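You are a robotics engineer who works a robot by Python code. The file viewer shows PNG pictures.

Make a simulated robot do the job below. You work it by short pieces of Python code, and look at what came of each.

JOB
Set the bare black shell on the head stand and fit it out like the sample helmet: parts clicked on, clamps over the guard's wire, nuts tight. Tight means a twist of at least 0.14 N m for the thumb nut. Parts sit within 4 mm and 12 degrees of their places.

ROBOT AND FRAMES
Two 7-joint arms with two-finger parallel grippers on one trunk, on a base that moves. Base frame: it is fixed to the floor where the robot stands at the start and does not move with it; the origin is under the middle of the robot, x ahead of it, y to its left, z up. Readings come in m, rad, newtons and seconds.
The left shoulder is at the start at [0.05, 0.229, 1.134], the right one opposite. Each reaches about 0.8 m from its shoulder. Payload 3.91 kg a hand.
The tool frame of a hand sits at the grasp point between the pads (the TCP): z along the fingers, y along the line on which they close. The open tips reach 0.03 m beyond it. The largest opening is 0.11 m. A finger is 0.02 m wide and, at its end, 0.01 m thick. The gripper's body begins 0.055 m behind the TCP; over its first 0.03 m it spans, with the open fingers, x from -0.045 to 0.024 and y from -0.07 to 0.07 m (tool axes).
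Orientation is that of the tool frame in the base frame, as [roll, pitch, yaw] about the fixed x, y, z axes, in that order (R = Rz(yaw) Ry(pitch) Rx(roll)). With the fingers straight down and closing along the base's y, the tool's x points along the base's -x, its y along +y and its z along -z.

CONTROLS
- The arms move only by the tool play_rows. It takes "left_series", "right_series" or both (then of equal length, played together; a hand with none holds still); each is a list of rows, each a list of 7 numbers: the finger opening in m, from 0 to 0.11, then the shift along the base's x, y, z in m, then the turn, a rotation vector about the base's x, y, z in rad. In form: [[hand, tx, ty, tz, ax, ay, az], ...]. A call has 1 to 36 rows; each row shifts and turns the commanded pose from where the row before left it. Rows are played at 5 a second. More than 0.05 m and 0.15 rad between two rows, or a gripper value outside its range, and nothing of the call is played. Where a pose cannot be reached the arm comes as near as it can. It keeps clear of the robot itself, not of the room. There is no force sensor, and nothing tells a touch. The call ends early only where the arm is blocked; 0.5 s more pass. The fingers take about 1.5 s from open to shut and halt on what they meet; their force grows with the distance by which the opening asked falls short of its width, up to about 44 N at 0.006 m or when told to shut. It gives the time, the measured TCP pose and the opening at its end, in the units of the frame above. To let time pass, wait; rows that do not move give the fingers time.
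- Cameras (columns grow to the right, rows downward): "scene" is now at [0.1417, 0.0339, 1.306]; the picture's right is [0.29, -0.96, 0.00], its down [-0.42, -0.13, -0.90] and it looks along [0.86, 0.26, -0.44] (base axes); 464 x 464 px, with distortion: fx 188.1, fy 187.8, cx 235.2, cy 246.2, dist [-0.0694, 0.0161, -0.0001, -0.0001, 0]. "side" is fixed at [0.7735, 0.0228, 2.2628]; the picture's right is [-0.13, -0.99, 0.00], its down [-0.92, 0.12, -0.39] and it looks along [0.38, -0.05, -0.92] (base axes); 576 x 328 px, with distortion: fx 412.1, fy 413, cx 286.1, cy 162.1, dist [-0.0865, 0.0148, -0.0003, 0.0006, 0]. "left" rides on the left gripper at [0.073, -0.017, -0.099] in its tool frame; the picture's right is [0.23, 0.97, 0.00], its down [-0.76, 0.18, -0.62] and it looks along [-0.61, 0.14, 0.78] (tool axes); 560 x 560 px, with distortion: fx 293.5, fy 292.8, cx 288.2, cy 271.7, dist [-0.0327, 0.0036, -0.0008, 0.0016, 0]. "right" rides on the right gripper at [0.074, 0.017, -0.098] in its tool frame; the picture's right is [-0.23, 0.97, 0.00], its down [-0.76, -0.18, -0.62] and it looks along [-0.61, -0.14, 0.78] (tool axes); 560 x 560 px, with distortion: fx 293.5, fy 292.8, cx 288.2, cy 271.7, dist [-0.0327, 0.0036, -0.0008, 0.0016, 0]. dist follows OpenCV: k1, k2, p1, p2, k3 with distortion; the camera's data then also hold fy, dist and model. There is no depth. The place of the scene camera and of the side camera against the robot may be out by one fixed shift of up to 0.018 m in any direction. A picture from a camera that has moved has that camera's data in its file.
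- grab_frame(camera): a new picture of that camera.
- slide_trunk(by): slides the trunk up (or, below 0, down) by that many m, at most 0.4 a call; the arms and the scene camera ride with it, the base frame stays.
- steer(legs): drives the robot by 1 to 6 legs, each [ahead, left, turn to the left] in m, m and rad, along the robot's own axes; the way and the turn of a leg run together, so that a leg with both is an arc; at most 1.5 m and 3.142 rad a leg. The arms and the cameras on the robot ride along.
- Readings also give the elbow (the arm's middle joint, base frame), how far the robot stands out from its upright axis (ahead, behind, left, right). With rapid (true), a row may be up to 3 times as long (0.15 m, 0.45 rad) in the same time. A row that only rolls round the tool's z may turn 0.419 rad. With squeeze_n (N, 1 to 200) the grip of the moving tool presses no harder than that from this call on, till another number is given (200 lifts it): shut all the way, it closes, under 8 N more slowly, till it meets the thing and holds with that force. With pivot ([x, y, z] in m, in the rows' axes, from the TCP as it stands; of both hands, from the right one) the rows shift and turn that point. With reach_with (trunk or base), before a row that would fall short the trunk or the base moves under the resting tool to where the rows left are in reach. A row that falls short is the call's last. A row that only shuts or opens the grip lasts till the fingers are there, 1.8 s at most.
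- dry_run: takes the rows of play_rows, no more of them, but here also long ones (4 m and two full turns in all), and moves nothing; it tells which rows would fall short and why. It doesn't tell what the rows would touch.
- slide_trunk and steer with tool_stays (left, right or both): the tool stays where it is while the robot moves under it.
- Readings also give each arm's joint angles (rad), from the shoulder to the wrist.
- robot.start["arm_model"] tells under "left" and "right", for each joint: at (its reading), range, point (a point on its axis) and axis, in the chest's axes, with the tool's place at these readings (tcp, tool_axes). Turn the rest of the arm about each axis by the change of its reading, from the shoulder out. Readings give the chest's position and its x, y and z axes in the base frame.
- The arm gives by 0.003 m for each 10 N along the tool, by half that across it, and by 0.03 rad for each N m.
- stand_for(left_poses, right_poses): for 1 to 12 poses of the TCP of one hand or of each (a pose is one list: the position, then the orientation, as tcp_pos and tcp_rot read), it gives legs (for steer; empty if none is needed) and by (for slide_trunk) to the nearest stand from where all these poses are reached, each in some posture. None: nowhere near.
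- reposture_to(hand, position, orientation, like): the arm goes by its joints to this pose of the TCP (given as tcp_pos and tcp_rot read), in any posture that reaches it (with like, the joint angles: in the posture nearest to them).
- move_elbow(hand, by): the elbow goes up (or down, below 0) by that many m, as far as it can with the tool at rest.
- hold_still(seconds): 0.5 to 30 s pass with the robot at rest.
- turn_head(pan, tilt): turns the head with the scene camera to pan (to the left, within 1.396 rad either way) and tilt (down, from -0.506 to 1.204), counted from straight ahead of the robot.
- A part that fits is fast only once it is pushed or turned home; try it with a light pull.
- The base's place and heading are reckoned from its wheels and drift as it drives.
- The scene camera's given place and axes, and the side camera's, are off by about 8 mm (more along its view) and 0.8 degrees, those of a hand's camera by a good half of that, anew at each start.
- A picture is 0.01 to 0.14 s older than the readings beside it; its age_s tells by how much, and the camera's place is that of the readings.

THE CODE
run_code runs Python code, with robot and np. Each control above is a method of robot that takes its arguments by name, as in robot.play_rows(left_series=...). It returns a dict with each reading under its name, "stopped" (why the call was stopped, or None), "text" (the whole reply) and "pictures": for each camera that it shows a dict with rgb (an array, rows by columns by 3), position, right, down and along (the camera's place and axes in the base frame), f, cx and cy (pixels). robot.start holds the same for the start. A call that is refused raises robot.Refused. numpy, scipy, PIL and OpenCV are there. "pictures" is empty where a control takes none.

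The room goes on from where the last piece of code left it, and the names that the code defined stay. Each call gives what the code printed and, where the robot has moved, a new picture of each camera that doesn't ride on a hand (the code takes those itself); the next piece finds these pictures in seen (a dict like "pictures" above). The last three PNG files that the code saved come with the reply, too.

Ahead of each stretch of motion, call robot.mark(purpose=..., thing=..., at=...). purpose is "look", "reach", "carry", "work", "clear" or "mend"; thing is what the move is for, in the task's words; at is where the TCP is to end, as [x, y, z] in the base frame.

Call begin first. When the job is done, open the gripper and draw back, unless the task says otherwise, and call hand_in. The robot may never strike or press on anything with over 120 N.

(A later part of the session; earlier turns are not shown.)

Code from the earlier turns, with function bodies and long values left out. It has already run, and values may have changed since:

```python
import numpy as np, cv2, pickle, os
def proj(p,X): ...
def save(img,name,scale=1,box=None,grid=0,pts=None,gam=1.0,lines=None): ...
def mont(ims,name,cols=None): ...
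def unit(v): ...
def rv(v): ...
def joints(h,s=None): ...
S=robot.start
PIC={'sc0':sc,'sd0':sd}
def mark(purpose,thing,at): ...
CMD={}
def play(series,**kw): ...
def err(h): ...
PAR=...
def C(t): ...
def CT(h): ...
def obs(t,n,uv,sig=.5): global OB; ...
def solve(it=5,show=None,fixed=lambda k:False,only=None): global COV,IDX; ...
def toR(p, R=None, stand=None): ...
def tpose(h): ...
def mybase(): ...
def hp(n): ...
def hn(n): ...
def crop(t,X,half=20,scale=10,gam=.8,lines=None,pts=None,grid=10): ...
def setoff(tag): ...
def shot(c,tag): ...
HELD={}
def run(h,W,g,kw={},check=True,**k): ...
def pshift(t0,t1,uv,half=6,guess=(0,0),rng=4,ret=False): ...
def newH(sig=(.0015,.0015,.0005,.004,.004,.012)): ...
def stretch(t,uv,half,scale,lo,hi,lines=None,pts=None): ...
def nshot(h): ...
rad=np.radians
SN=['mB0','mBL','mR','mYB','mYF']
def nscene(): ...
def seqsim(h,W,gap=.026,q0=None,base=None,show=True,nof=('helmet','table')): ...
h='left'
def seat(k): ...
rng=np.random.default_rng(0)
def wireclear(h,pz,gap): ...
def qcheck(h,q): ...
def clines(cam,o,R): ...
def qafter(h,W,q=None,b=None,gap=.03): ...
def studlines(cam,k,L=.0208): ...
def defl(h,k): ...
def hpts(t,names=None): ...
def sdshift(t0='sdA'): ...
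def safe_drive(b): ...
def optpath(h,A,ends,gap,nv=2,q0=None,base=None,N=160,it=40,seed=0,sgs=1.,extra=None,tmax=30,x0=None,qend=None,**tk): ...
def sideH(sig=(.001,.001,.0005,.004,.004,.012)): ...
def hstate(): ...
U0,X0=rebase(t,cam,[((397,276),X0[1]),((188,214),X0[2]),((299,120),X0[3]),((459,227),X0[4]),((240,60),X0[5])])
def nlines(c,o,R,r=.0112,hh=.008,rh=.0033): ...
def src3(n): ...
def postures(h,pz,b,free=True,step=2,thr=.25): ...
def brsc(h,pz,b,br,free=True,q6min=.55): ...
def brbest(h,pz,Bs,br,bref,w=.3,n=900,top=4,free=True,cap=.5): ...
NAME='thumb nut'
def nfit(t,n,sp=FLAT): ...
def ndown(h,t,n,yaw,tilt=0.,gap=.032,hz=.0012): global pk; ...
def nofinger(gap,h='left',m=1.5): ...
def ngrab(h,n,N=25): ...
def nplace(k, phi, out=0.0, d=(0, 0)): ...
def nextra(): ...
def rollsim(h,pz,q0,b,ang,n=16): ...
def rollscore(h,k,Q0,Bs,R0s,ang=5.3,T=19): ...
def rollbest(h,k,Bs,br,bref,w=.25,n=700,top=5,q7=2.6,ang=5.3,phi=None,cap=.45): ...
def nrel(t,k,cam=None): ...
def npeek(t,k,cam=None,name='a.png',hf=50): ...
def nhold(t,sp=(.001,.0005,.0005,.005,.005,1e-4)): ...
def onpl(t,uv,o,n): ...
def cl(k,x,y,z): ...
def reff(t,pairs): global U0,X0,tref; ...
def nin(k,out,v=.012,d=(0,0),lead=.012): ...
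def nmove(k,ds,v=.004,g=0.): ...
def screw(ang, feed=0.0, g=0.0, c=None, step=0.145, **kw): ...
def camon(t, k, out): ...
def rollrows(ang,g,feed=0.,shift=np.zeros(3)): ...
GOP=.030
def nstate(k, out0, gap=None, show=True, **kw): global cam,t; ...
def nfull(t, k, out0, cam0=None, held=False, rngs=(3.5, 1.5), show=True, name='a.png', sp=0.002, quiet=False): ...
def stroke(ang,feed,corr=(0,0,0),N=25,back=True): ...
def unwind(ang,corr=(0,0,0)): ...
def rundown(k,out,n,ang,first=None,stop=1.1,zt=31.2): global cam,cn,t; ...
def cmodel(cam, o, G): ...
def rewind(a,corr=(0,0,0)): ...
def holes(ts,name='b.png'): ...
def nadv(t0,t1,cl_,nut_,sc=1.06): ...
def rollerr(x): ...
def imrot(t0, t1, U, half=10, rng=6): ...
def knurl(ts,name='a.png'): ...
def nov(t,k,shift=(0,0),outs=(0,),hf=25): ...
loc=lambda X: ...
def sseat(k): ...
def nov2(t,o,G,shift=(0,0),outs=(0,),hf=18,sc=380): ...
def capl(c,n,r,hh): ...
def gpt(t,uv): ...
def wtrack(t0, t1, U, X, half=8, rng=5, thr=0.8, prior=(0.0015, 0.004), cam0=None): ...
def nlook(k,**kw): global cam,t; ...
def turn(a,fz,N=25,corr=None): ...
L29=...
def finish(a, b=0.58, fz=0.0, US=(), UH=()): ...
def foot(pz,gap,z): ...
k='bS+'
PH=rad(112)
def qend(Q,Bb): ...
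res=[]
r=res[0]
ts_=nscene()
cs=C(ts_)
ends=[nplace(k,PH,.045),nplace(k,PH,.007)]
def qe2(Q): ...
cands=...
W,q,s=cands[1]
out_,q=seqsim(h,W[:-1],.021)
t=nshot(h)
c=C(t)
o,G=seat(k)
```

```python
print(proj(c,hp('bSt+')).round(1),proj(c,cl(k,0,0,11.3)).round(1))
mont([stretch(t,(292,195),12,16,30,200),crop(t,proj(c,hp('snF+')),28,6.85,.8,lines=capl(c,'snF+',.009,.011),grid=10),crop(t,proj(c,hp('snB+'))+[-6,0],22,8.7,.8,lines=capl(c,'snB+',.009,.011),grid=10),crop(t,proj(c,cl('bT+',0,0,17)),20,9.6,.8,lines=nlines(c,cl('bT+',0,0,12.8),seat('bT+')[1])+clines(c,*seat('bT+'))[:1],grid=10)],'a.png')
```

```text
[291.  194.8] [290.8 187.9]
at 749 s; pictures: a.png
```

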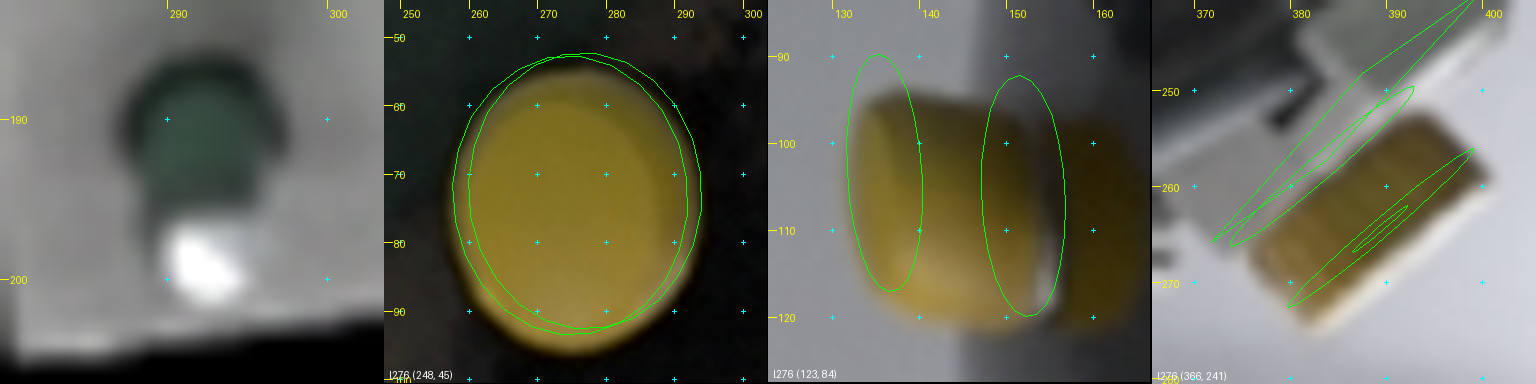

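```python
newH((.001,.001,.001,.008,.008,.012))
obs(t,'H:bSt+',(292.2,198.0),.2); obs(t,'H:snFt+',proj(c,hp('snFt+'))+[-.3,2.6],.5); obs(t,'H:snBt+',proj(c,hp('snBt+'))+[-.5,3.3],.7); obs(t,'H:bTt+',proj(c,hp('bTt+'))+[1.5,2.5],.5); solve(4,show=(t,)); hstate(); nrel(t,k)
c=C(t); o,G=seat(k)
prs=[((311,135),gpt(t,(311,135))),((277,175),cl(k,-8.8,8.75,6)),((327,170),cl(k,22.2,8.75,7)),((305,169),cl(k,7.5,8.75,3)),((276,92),hp('snF+')+hn('snF+')*.01),((275,58),hp('snF+')+hn('snF+')*.003),((197,186),hp('ear+')+hn('ear+')*.01),((497,160),gpt(t,(497,160))),((137,100),hp('snB+')+hn('snB+')*.008)]
reff(t,prs); print([(np.linalg.norm(x-c['position'])*1e3).round() for x in X0])
shot('side','sdA'); setoff(t); nin(k,.0135); d=nlook(k)
```

```text
l276 4 rms 0.25 worst H:snFt+ [0.3 0.1] | nuis [-0.1 -0.3 -0.2] [ 0.04 -0.01  0.01]
H [0.9955 0.3257 1.0752] [ 0.   -0.23  0.46] base [ 0.3456  0.0982 -1.53    1.1858]
l276 nut over clamp mm [ 1.17 -0.86 41.99] in tool xy [-0.36  1.4 ] tilt [-0.2 -0.3]
[np.float64(182.0), np.float64(189.0), np.float64(187.0), np.float64(190.0), np.float64(172.0), np.float64(179.0), np.float64(211.0), np.float64(247.0), np.float64(254.0)]
offset cmd-true mm [ 1.6 -0.8 -1.2] deg [ 0.29  0.05 -0.03]
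left at [0.8996 0.1586 1.0337] meas-cmd mm [-0.7 -0.7 -1.3] deg [-0.39  0.02  0.29] gap 0.0209 q [ 1.62  0.37  2.21  2.17  2.08 -0.63  2.64] elb [ 0.68 -0.22  1.18] cz 1.1844
l277 nut over clamp mm [-1.51  1.97 14.16] in tool xy [ 1.25 -2.14] tilt [-0.2 -0.1]
[-0.3 -0.3] 0.93 [-0.2 -5. ] 0.92 [0.  1.5] 0.96 [0.2 0.7] 0.91 [-0.7  0.8] 1.00 [-0.3  0.8] 0.99 [-1.3  0.7] 0.98 [-0.2  1.2] 0.98 [-1.2  0.7] 1.00 
cam corr [0.4 0.7 0.1] [-0.1  -0.06  0.11] res 0.28
l277 nut over clamp mm [-1.28  2.03 13.26] in tool xy [ 1.4  -1.95] tilt [-0.3 -0.1]
at 750 s; pictures: scene, side, a.png
```

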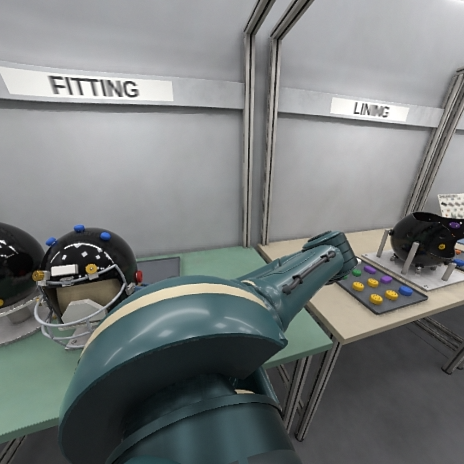

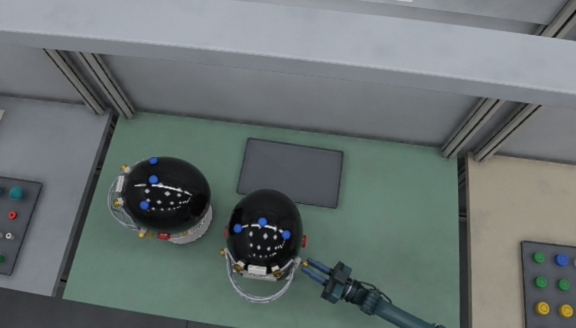

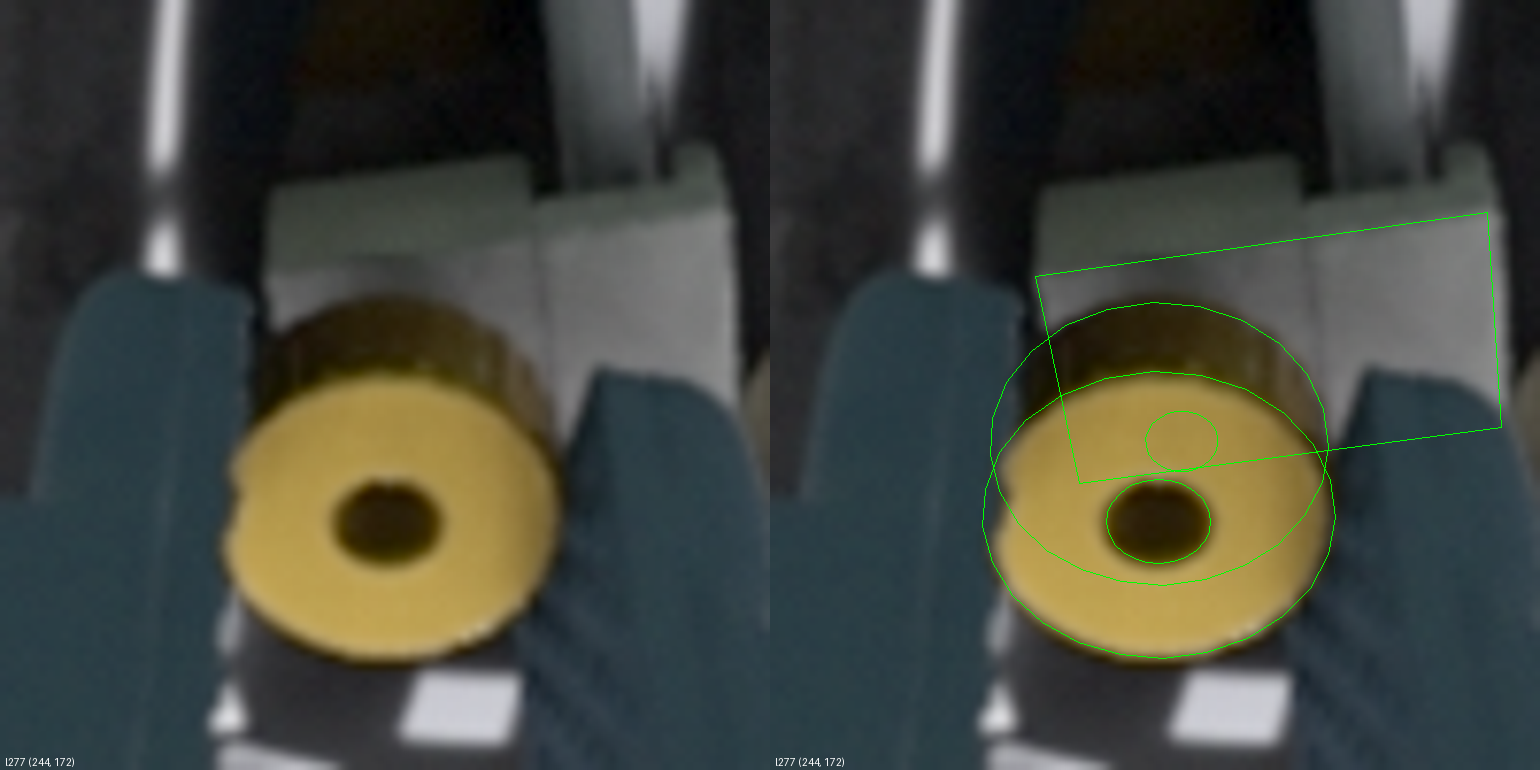

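```python
nmove(k,[(1.2,-1.9,-1.2),(1.2,-1.9,-3.2)],v=.0025); d=nlook(k); defl(h,k)
```

```text
left at [0.9    0.1619 1.0365] meas-cmd mm [-0.4 -0.8 -0.4] deg [ 0.1  -0.03  0.21] gap 0.0209 q [ 1.61  0.37  2.21  2.17  2.08 -0.62  2.65] elb [ 0.68 -0.22  1.18] cz 1.1844
l278 nut over clamp mm [ 0.15  0.19 10.81] in tool xy [0.24 0.07] tilt [-0.1  0.3]
[-0.3  0.7] 0.95 [ 0.3 -5. ] 0.91 [0.2 1.3] 0.95 [ 0.2 -0.2] 0.90 [0.5 0.7] 1.00 [0.2 1.7] 0.99 [-0.7  0.7] 0.97 [-1.   1.3] 0.98 [-0.7  0.8] 0.99 
cam corr [ 0.7 -0.1  0.1] [-0.23 -0.1   0.22] res 0.3
l278 nut over clamp mm [ 0.21  0.45 10.4 ] in tool xy [0.49 0.03] tilt [-0.4  0.1]
measured - commanded in seat frame mm [0.  0.4 0.8]
at 751 s; pictures: scene, side, a.png
```

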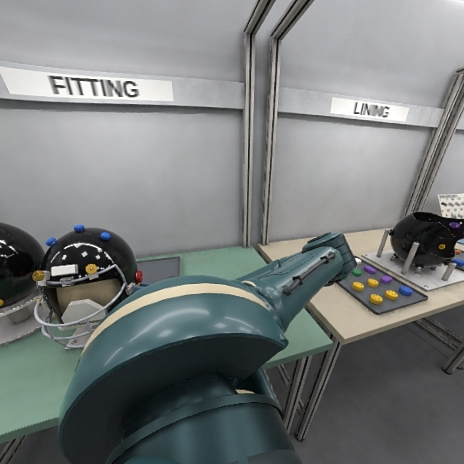

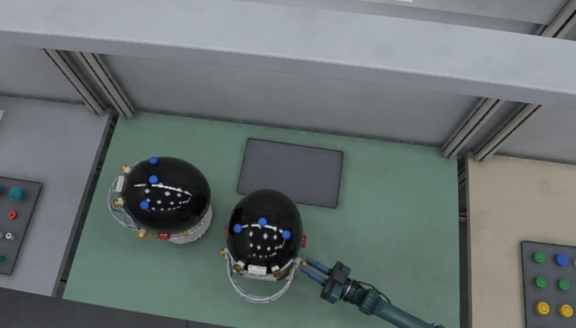

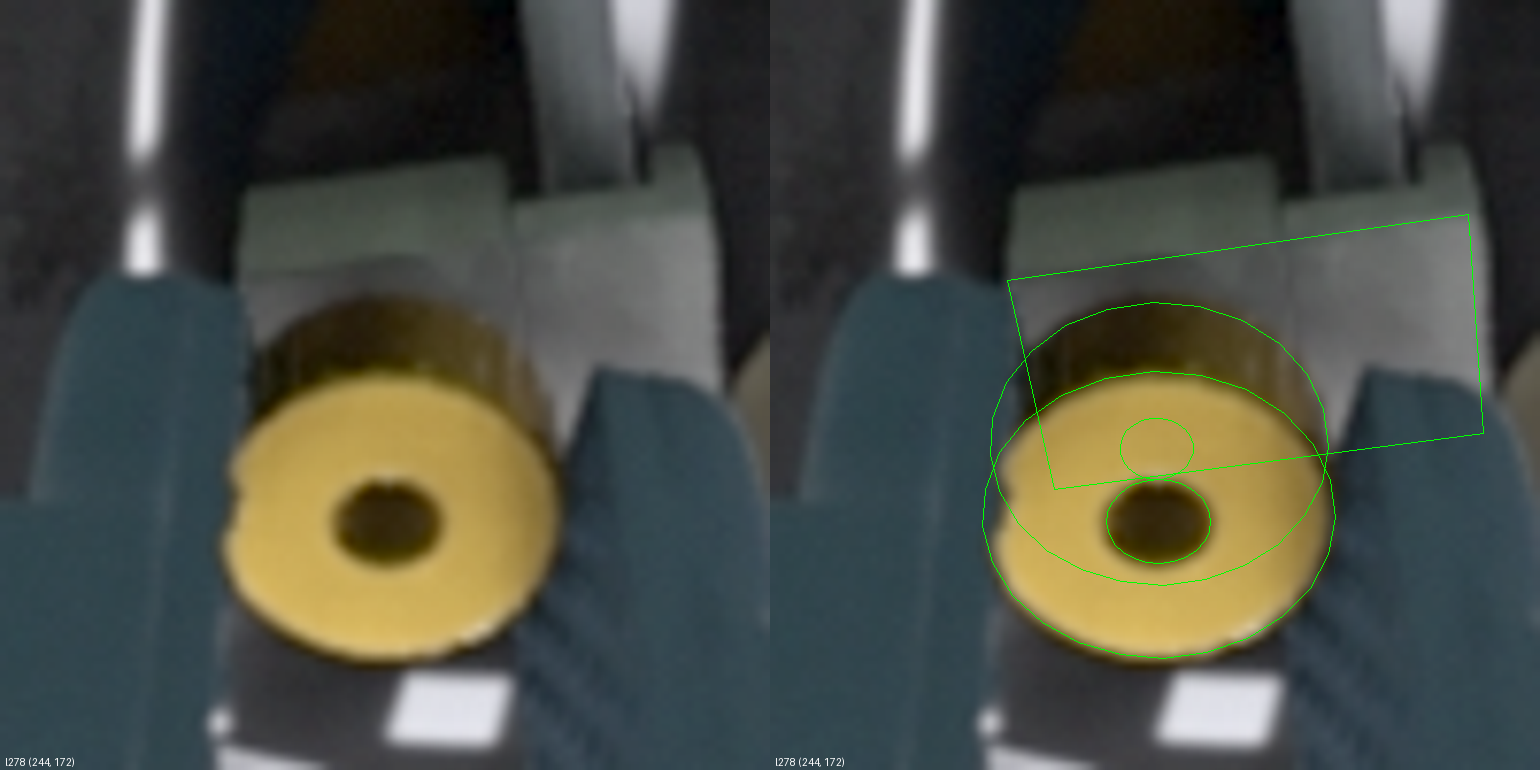

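```python
t_a=t; nmove(k,[(-.1,-.25,-1),(-.1,-.25,-6)],v=.0025); d=nlook(k); sdshift(); defl(h,k)
print('clamp',[pshift(t_a,t,u,7,(0,3),5).round(2).tolist() for u in[(277,197),(308,194),(333,194)]],'nut',pshift(t_a,t,(294,222),8).round(2))
mont([stretch(x,(294.5,238),12,16,0,140) for x in('l258',t_a,t)],'b.png')
```

```text
left at [0.9017 0.1665 1.036 ] meas-cmd mm [-1.1 -1.7 -1.2] deg [ 0.12 -0.05  0.14] gap 0.0209 q [ 1.59  0.38  2.2   2.17  2.06 -0.6   2.66] elb [ 0.69 -0.22  1.18] cz 1.1844
l279 nut over clamp mm [ 0.45 -0.21  5.53] in tool xy [-0.03  0.5 ] tilt [-0.1  0.4]
[0.  0.3] 0.97 [ 1. -5.] 0.89 [ 0.2 -1.8] 0.94 [ 0.3 -0.5] 0.93 [1.  0.2] 1.00 [0.7 1.2] 0.99 [-0.5 -0.2] 0.96 [-0.5  0.8] 0.98 [0.3 0.5] 0.99 
cam corr [ 0.2 -0.5  0.1] [-0.18 -0.06  0.06] res 0.39
l279 nut over clamp mm [ 0.38 -0.03  5.71] in tool xy [0.11 0.36] tilt [-0.2  0.2]
shell in side view mm [[0.0, 0.1], [0.0, 0.1], [0.0, 0.2]]
measured - commanded in seat frame mm [0.4 1.2 2. ]
clamp [[-0.62, 3.54], [0.04, 3.86], [0.99, 3.77]] nut [0.03 0.  ]
at 752 s; pictures: scene, side, a.png, b.png
```

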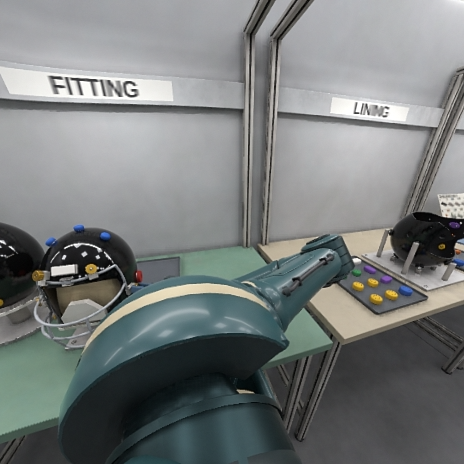

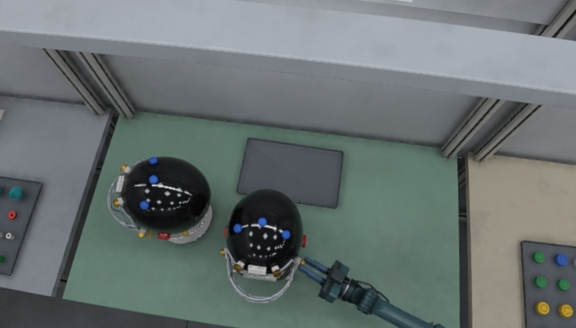

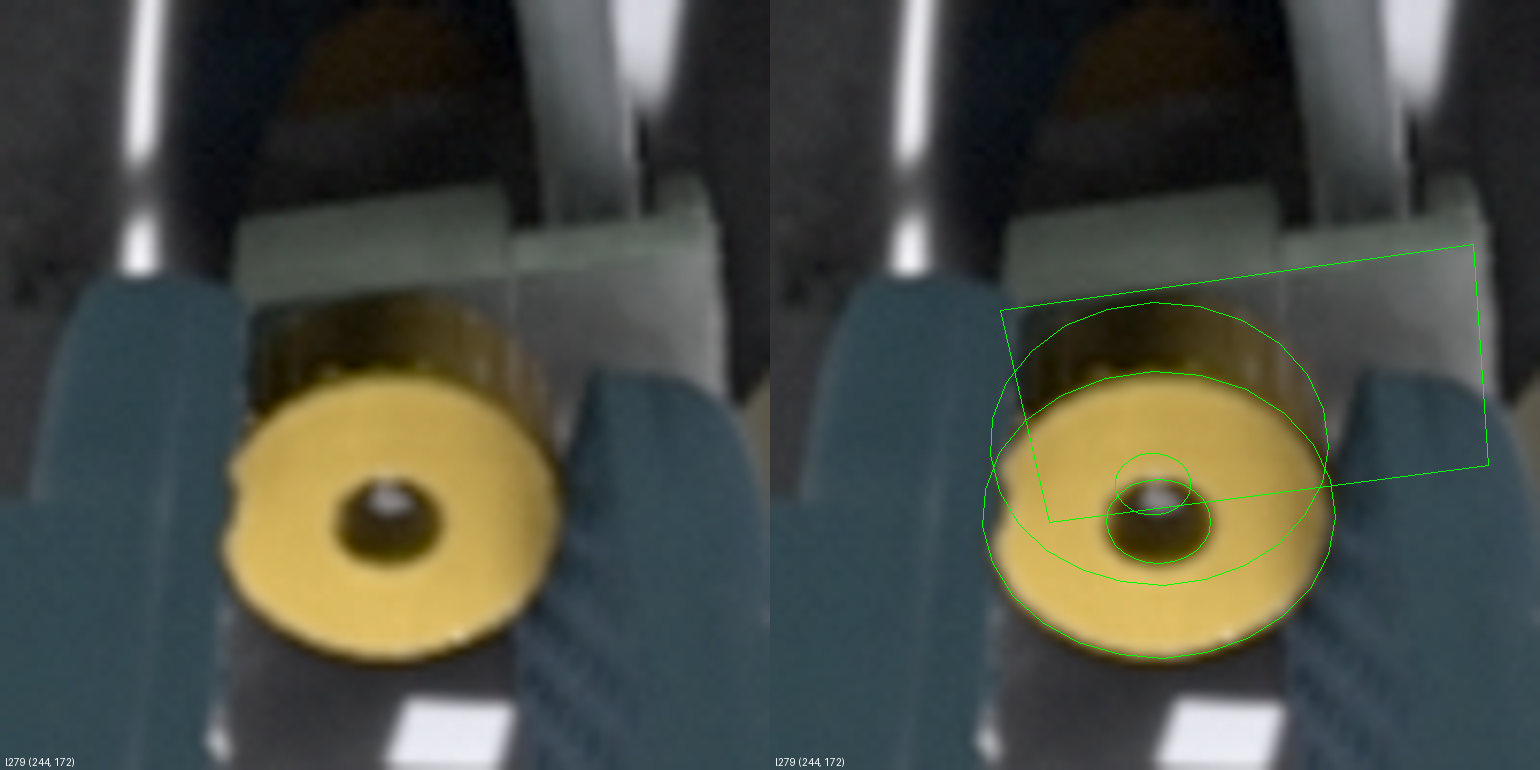

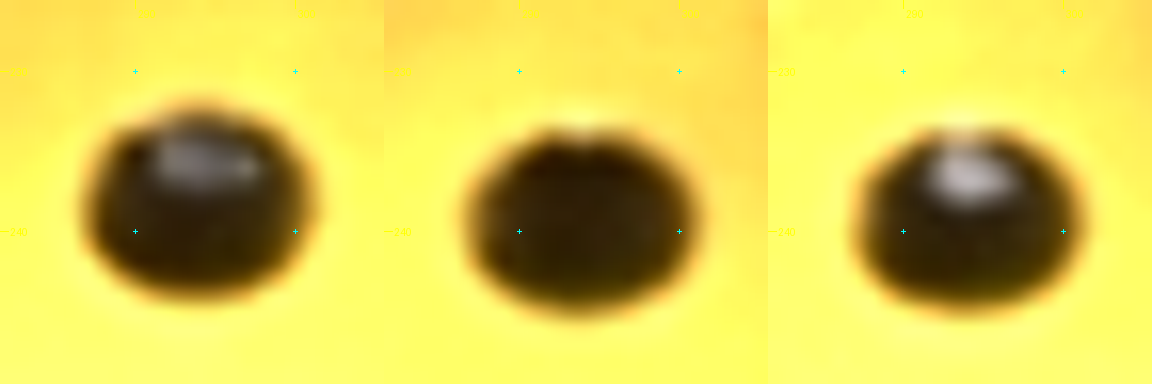

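```python
L29+='''
def screw2(ang,feed=0.,step=.145):
    c,F=HELD[h]; p,R=CMD[h]; z=-R@F[:,2]; n=int(np.ceil(abs(ang)/step)); a=np.linspace(0,ang,n+1); Ps=[p+R@c-rv(z*x)@R@c+z*feed*x/ang for x in a]
    r=play({h:[[0.,*map(float,Ps[i+1]-Ps[i]),*map(float,z*(a[i+1]-a[i]))] for i in range(n)]}); err(h); return z
'''
exec(L29); open('lib29.py','w').write(L29)
print(S["left joints allow a turn about the tool's z of"]); rollsim(h,tpose(h),joints(h),mybase(),5.2)
print([round(wireclear(h,nplace(k,rad(a),.004),.021)*1e3,1) for a in range(0,360,30)])
mark('work',NAME,CMD[h][0]); t_s=t; zax=screw2(5.2,.0008); te=nshot(h); sdshift(); defl(h,k)
mont([save(PIC[te],None,1.4,gam=.7),crop(te,(294.5,228),45,8.7,.7,grid=0)],'a.png'); mont([stretch(x,(294.5,238),12,16,0,140) for x in(t_s,te)],'b.png')
```

```text
[5.76, -0.873]
roll m 2.40 arm 3.98 self 6.38 body 6.52 fing 4.73 err 1.50 el 4.79 rows 39 q [ 2.06  0.69  2.23  2.17  1.66 -1.09 -2.35] dq [ 0.47  0.31  0.03 -0.01 -0.4  -0.49 -5.01]
[np.float64(10.1), np.float64(8.6), np.float64(7.9), np.float64(7.9), np.float64(8.0), np.float64(8.2), np.float64(9.0), np.float64(7.8), np.float64(8.1), np.float64(8.4), np.float64(8.7), np.float64(9.4)]
left at [0.9044 0.1683 1.0361] meas-cmd mm [-0.5  0.1 -1.4] deg [ 0.14 -0.08 -0.01] gap 0.0209 q [ 2.12  0.73  2.22  2.13  1.71 -1.14 -2.41] elb [ 0.77 -0.13  1.29] cz 1.1844
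shell in side view mm [[0.2, 1.0], [0.2, 1.0], [-0.3, 0.8]]
measured - commanded in seat frame mm [0.5 1.4 0.1]
at 760 s; pictures: scene, side, a.png, b.png
```

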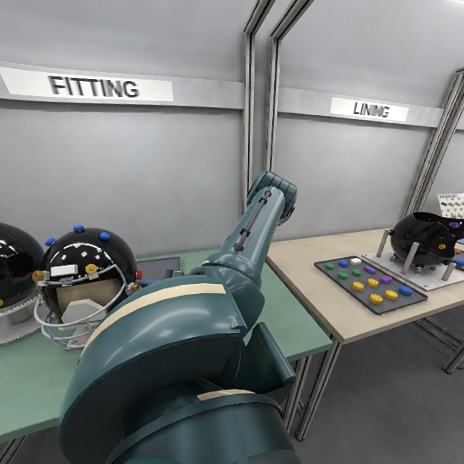

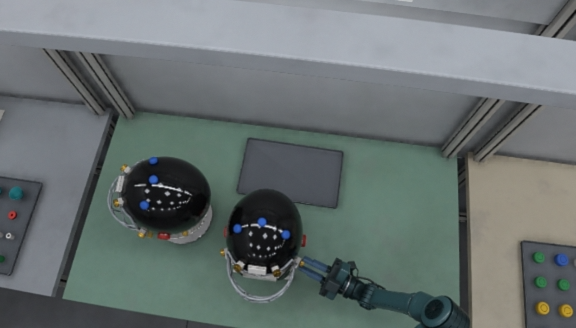

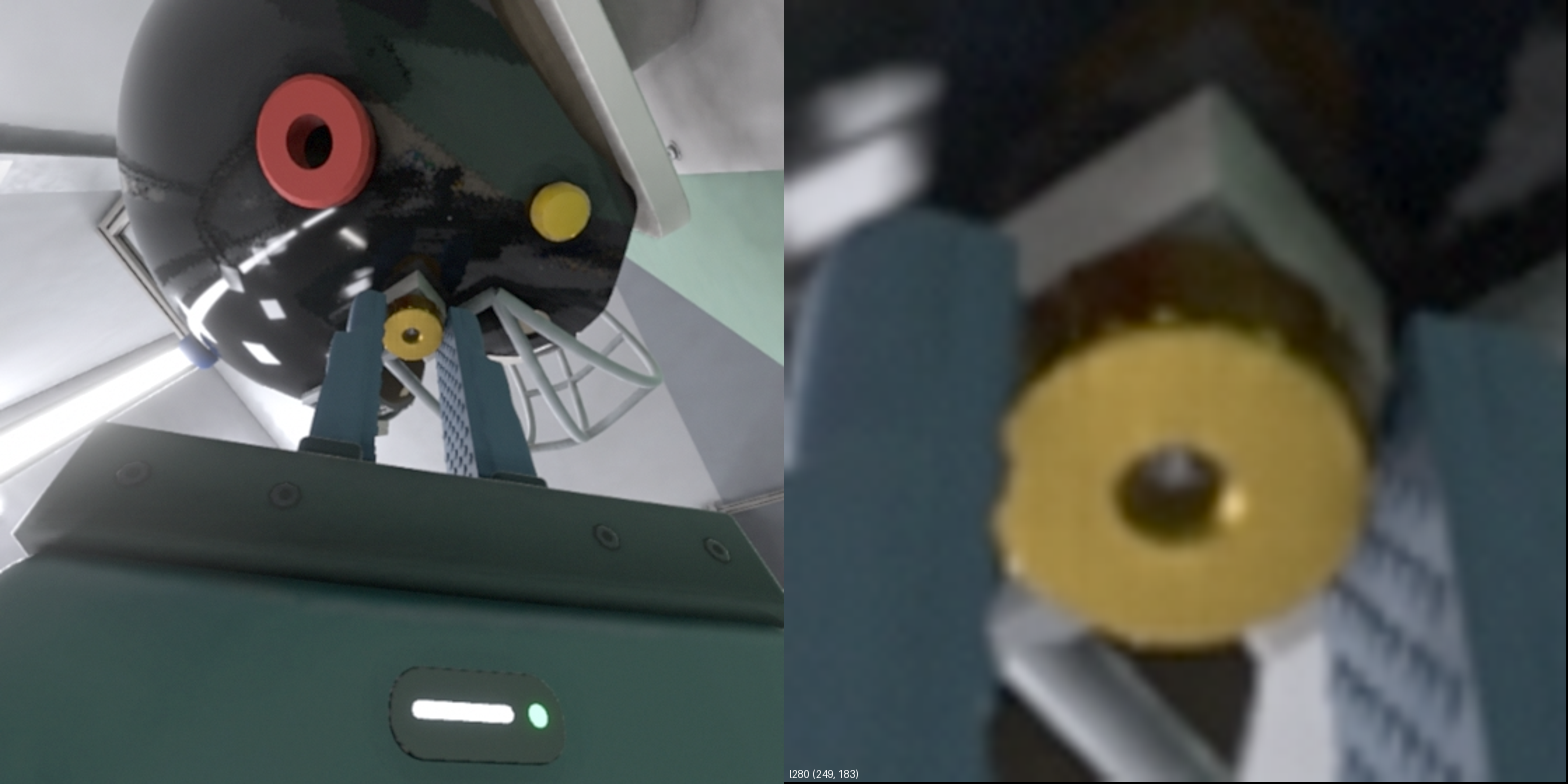

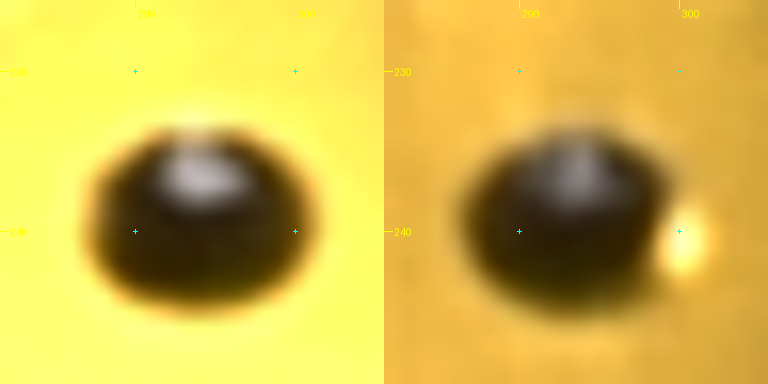

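```python
import inspect
print(h,k,te,zax,CMD[h],joints(h))
mont([save(PIC['l279'],None,1.3),save(PIC['l280'],None,1.3)],'a.png')
mont([crop('l279',(294,220),50,7.5,.7,grid=0),crop('l280',(294,220),50,7.5,.7,grid=0)],'b.png')
```

```text
left bS+ l280 [0.6157 0.7878 0.0141] (array([ 0.9177, -0.0702,  1.0375]), array([[ 0.5525, -0.5964,  0.5823],
       [-0.3388,  0.4777,  0.8106],
       [-0.7616, -0.6451,  0.0618]])) [ 2.124  0.728  2.224  2.131  1.71  -1.143 -2.414]
at 760 s; pictures: a.png, b.png
```

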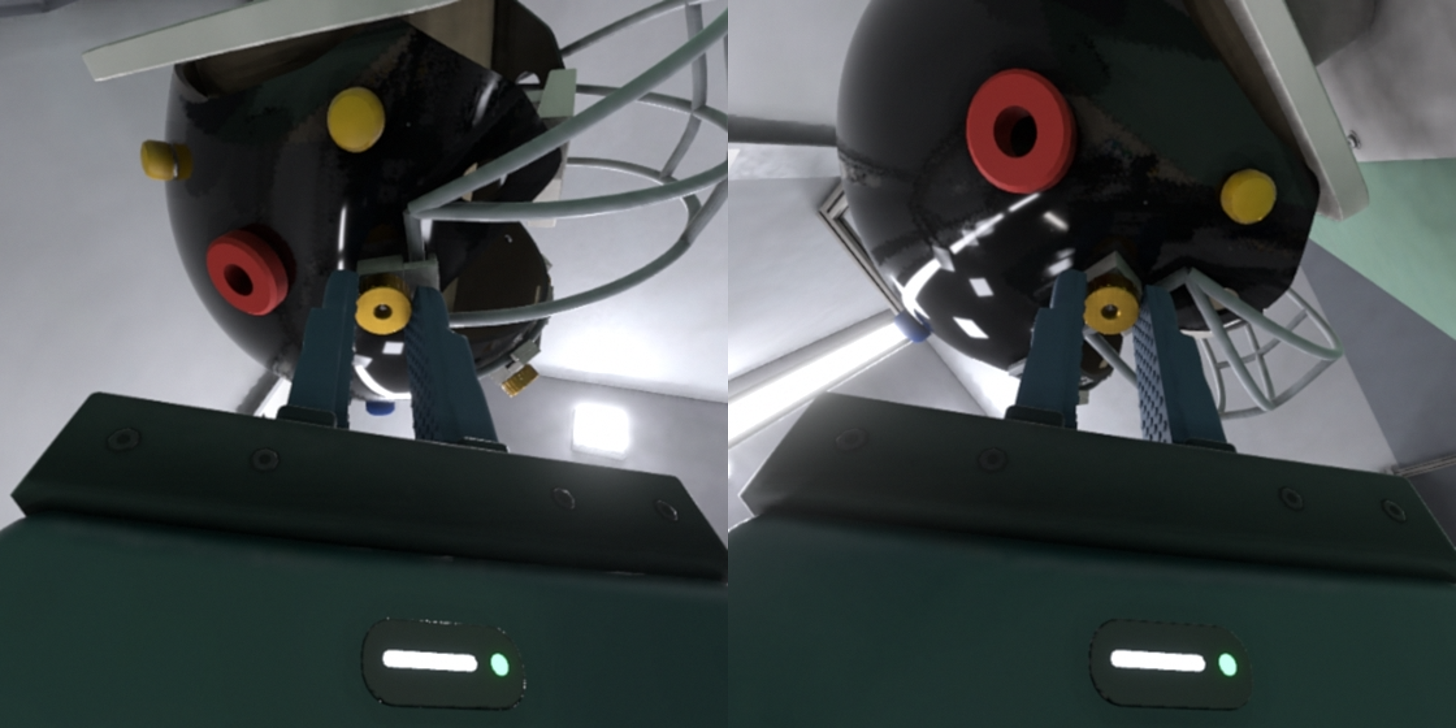

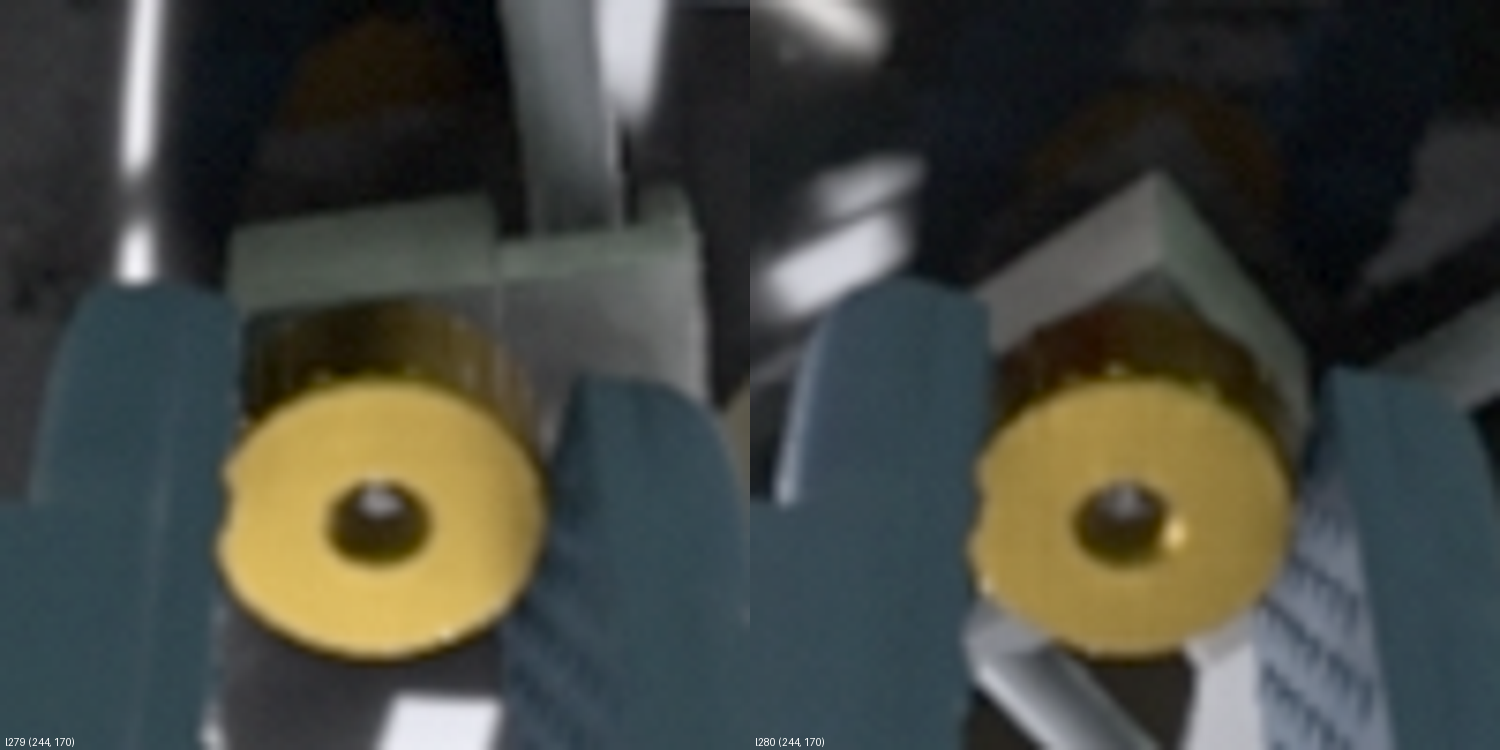

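```python
mark('work','thumb nut',CMD[h][0]-zax*.003)
nmove(k,[(0,0,3)],v=.003); tp=nshot(h); sdshift(); print(tp, S[h+'_finger_gap'])
print('clamp',pshift(te,tp,(298,196),7),'ring',pshift(te,tp,(226,100),12), 'cap',pshift(te,tp,(400,150),14),'nut',pshift(te,tp,(294,240),8))
mont([crop(te,(294,220),50,7.5,.7,grid=0),crop(tp,(294,220),50,7.5,.7,grid=0)],'b.png')
```

```text
left at [0.9043 0.1682 1.0361] meas-cmd mm [ 0.6  2.9 -1.4] deg [ 0.03 -0.05  0.01] gap 0.0209 q [ 2.12  0.73  2.22  2.13  1.71 -1.14 -2.42] elb [ 0.77 -0.13  1.29] cz 1.1844
shell in side view mm [[0.2, 1.0], [0.2, 1.0], [-0.2, 0.8]]
l281 0.0209
clamp [-0.2456  0.0901] ring [-0.7923  0.7486] cap [ 0.0138 -0.9442] nut [0.0228 0.0302]
at 760 s; pictures: scene, side, b.png
```

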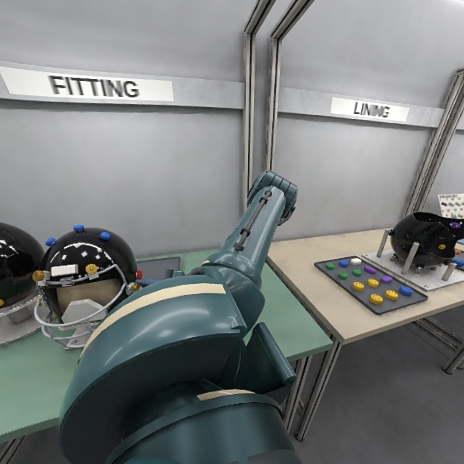

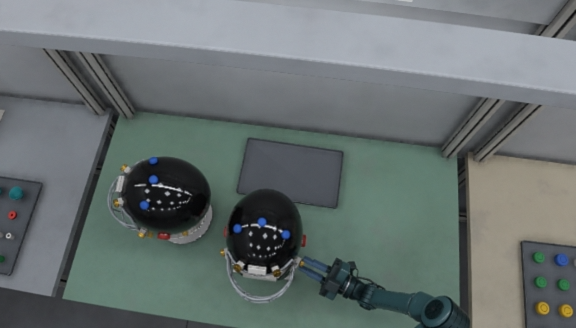

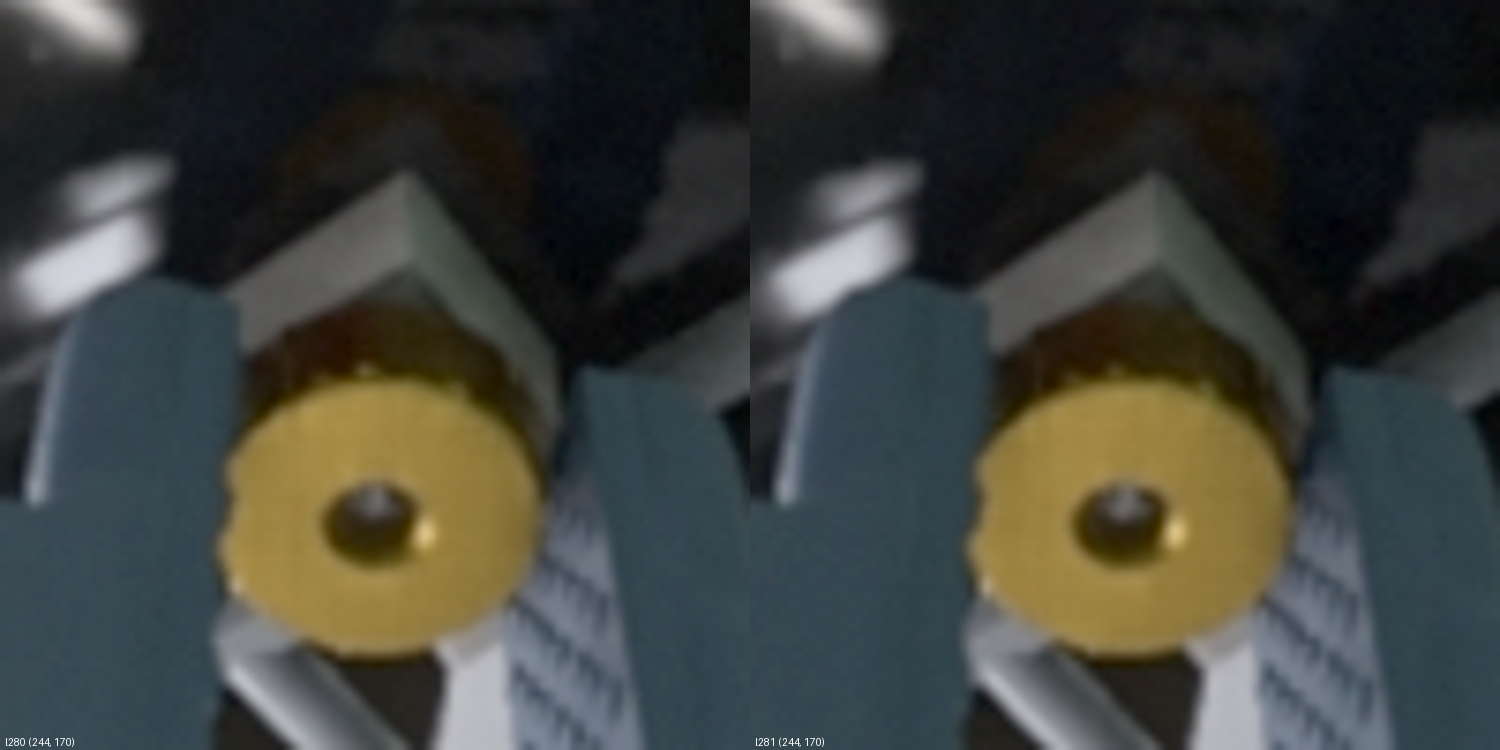

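```python
p,R=CMD[h]; c,F=HELD[h]; print(c,F[:,2],R@F[:,2],zax)
P=p+R@c+zax*.003
w=np.cross(R[:,2],zax); w=unit(w)*np.arcsin(np.linalg.norm(w)); R1=rv(w)@R; p1=P-R1@np.array([0,0,c[2]])
print('turn',np.degrees(np.linalg.norm(w)),'shift',(p1-p)*1e3, R1[:,2])
a=5.3; n=int(np.ceil(abs(a)/.415+.9)); ww=np.ones(n); ww[0]=.6; ww[-1]=.5; ww/=ww.sum()
rows=[[GOP,0,0,0,0,0,0],[GOP,*map(float,p1-p),*map(float,w)]]+[[GOP,0,0,0,*map(float,-R1[:,2]*a*x)] for x in ww]
d=robot.dry_run(left_series=rows); print(d['text'][:600])
```

```text
[-0.      0.      0.0305] [-0.0625  0.     -0.998 ] [-0.6157 -0.7878 -0.0141] [0.6157 0.7878 0.0141]
turn 3.582436323311875 shift [0.8234 3.0609 1.5051] [0.6157 0.7878 0.0141]
every row is in reach
at 760 s; pictures: scene, side
```

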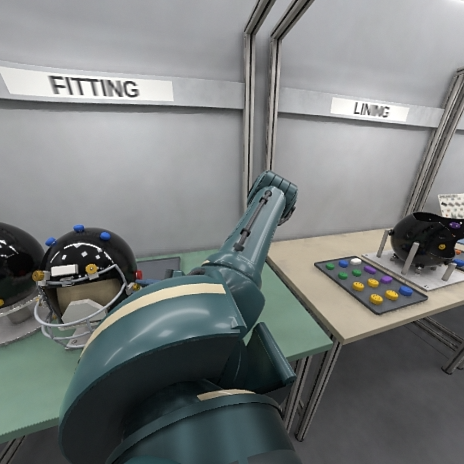

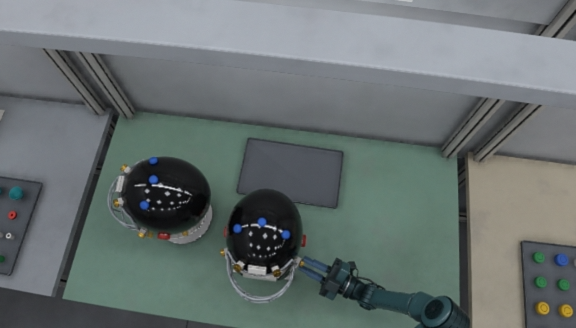

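```python
print(robot.start['arm_model']['left']['joints'][6] if 'joints' in robot.start['arm_model']['left'] else list(robot.start['arm_model']['left'].keys()))
r=play({h:rows}); HELD[h]=(np.array([0,0,.0305]),np.diag([1.,-1,-1])); t=nshot(h); print(t,joints(h).round(2),r.get('stopped')); err(h); sdshift()
out,cn,cam=nfull(t,k,5)
```

```text
['at', 'range', 'point', 'axis', 'slides', 'tcp', 'tool_axes']
l282 [ 1.75  0.46  2.19  2.17  1.95 -0.68  2.79] None
left at [0.9029 0.166  1.0371] meas-cmd mm [-0.9 -2.6 -1.9] deg [ 0.06 -0.06  0.25] gap 0.0295 q [ 1.75  0.46  2.19  2.17  1.95 -0.68  2.79] elb [ 0.71 -0.21  1.22] cz 1.1864
shell in side view mm [[0.3, 0.9], [0.2, 0.9], [-0.2, 0.8]]
l282 n 16+48 cam shift [-0.5  0.   0.3] clamp turn -0.8 nut over clamp 5.60 +-0.21 axis point in tool [ 0.54 -0.1  29.98]
at 764 s; pictures: scene, side, a.png
```

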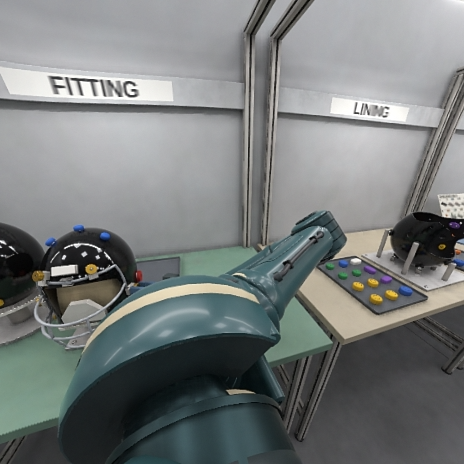

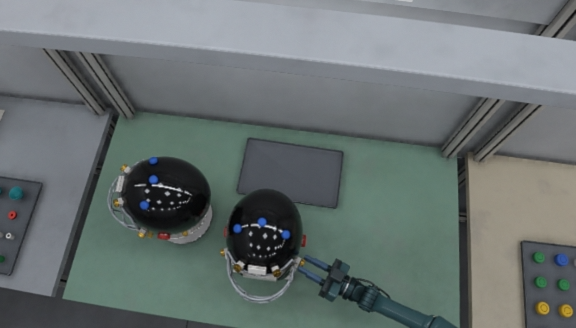

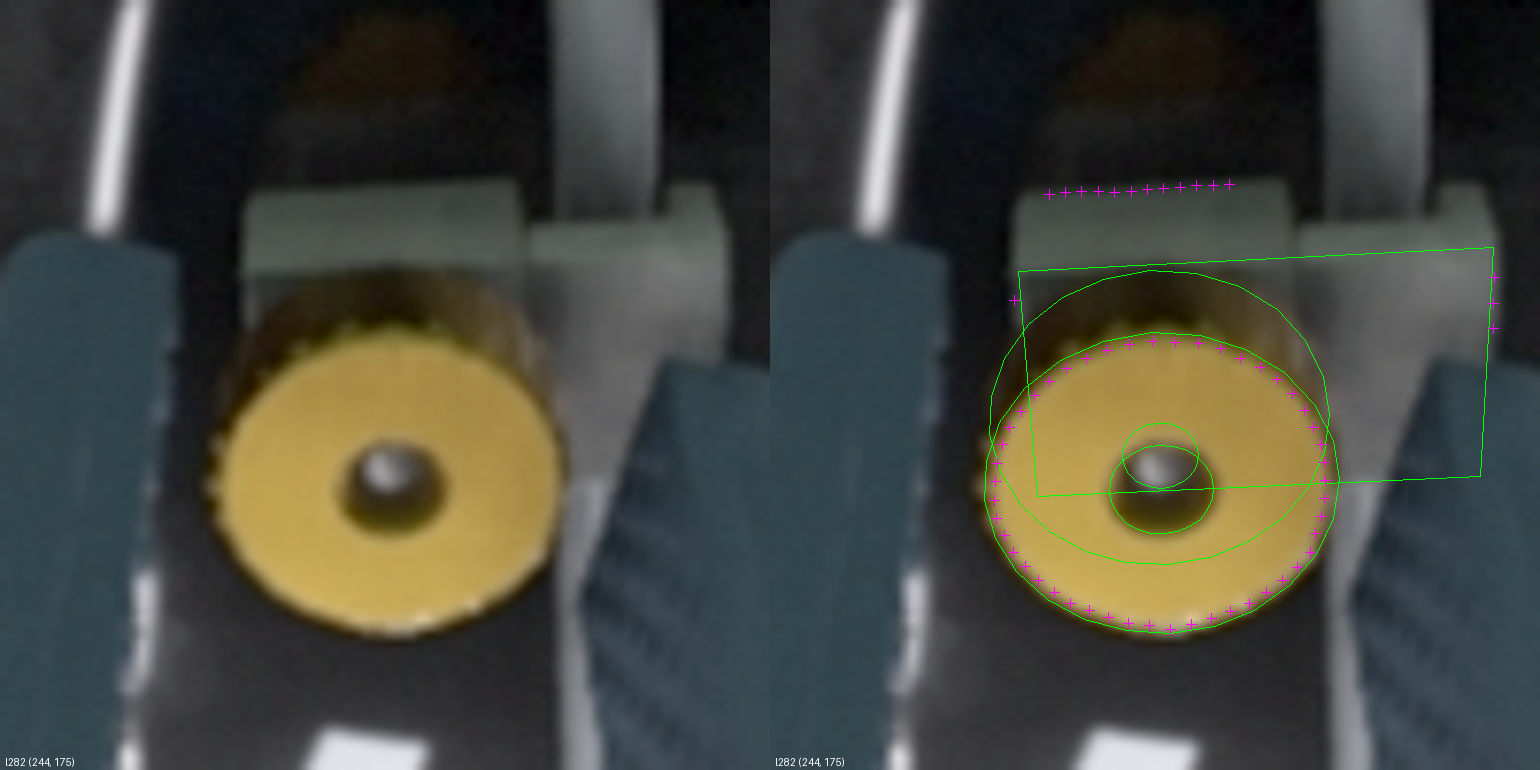

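```python
ts=[t]
ta=turn(5.4,0.); tb=rewind(5.4); ts.append(tb); err(h); out,cn,cam=nfull(tb,k,5); holes(ts)
```

```text
l283 end q [ 2.16  0.7   2.18  2.19  1.64 -1.09 -2.48] gap 0.0202 roll lag 0.43
shell in side view mm [[0.1, 0.7], [0.2, 0.8], [-0.6, 0.7]]
l284 start q [ 1.76  0.46  2.18  2.18  1.93 -0.67  2.8 ]
left at [0.9026 0.1682 1.0384] meas-cmd mm [-1.2 -0.3 -0.6] deg [-0.14  0.11 -0.06] gap 0.0301 q [ 1.76  0.46  2.18  2.18  1.93 -0.67  2.8 ] elb [ 0.71 -0.21  1.23] cz 1.1837
l284 n 11+48 cam shift [-0.6 -0.6 -0.2] clamp turn -1.3 nut over clamp 4.47 +-0.23 axis point in tool [ 0.96 -0.71 30.28]
at 772 s; pictures: scene, side, a.png, b.png
```

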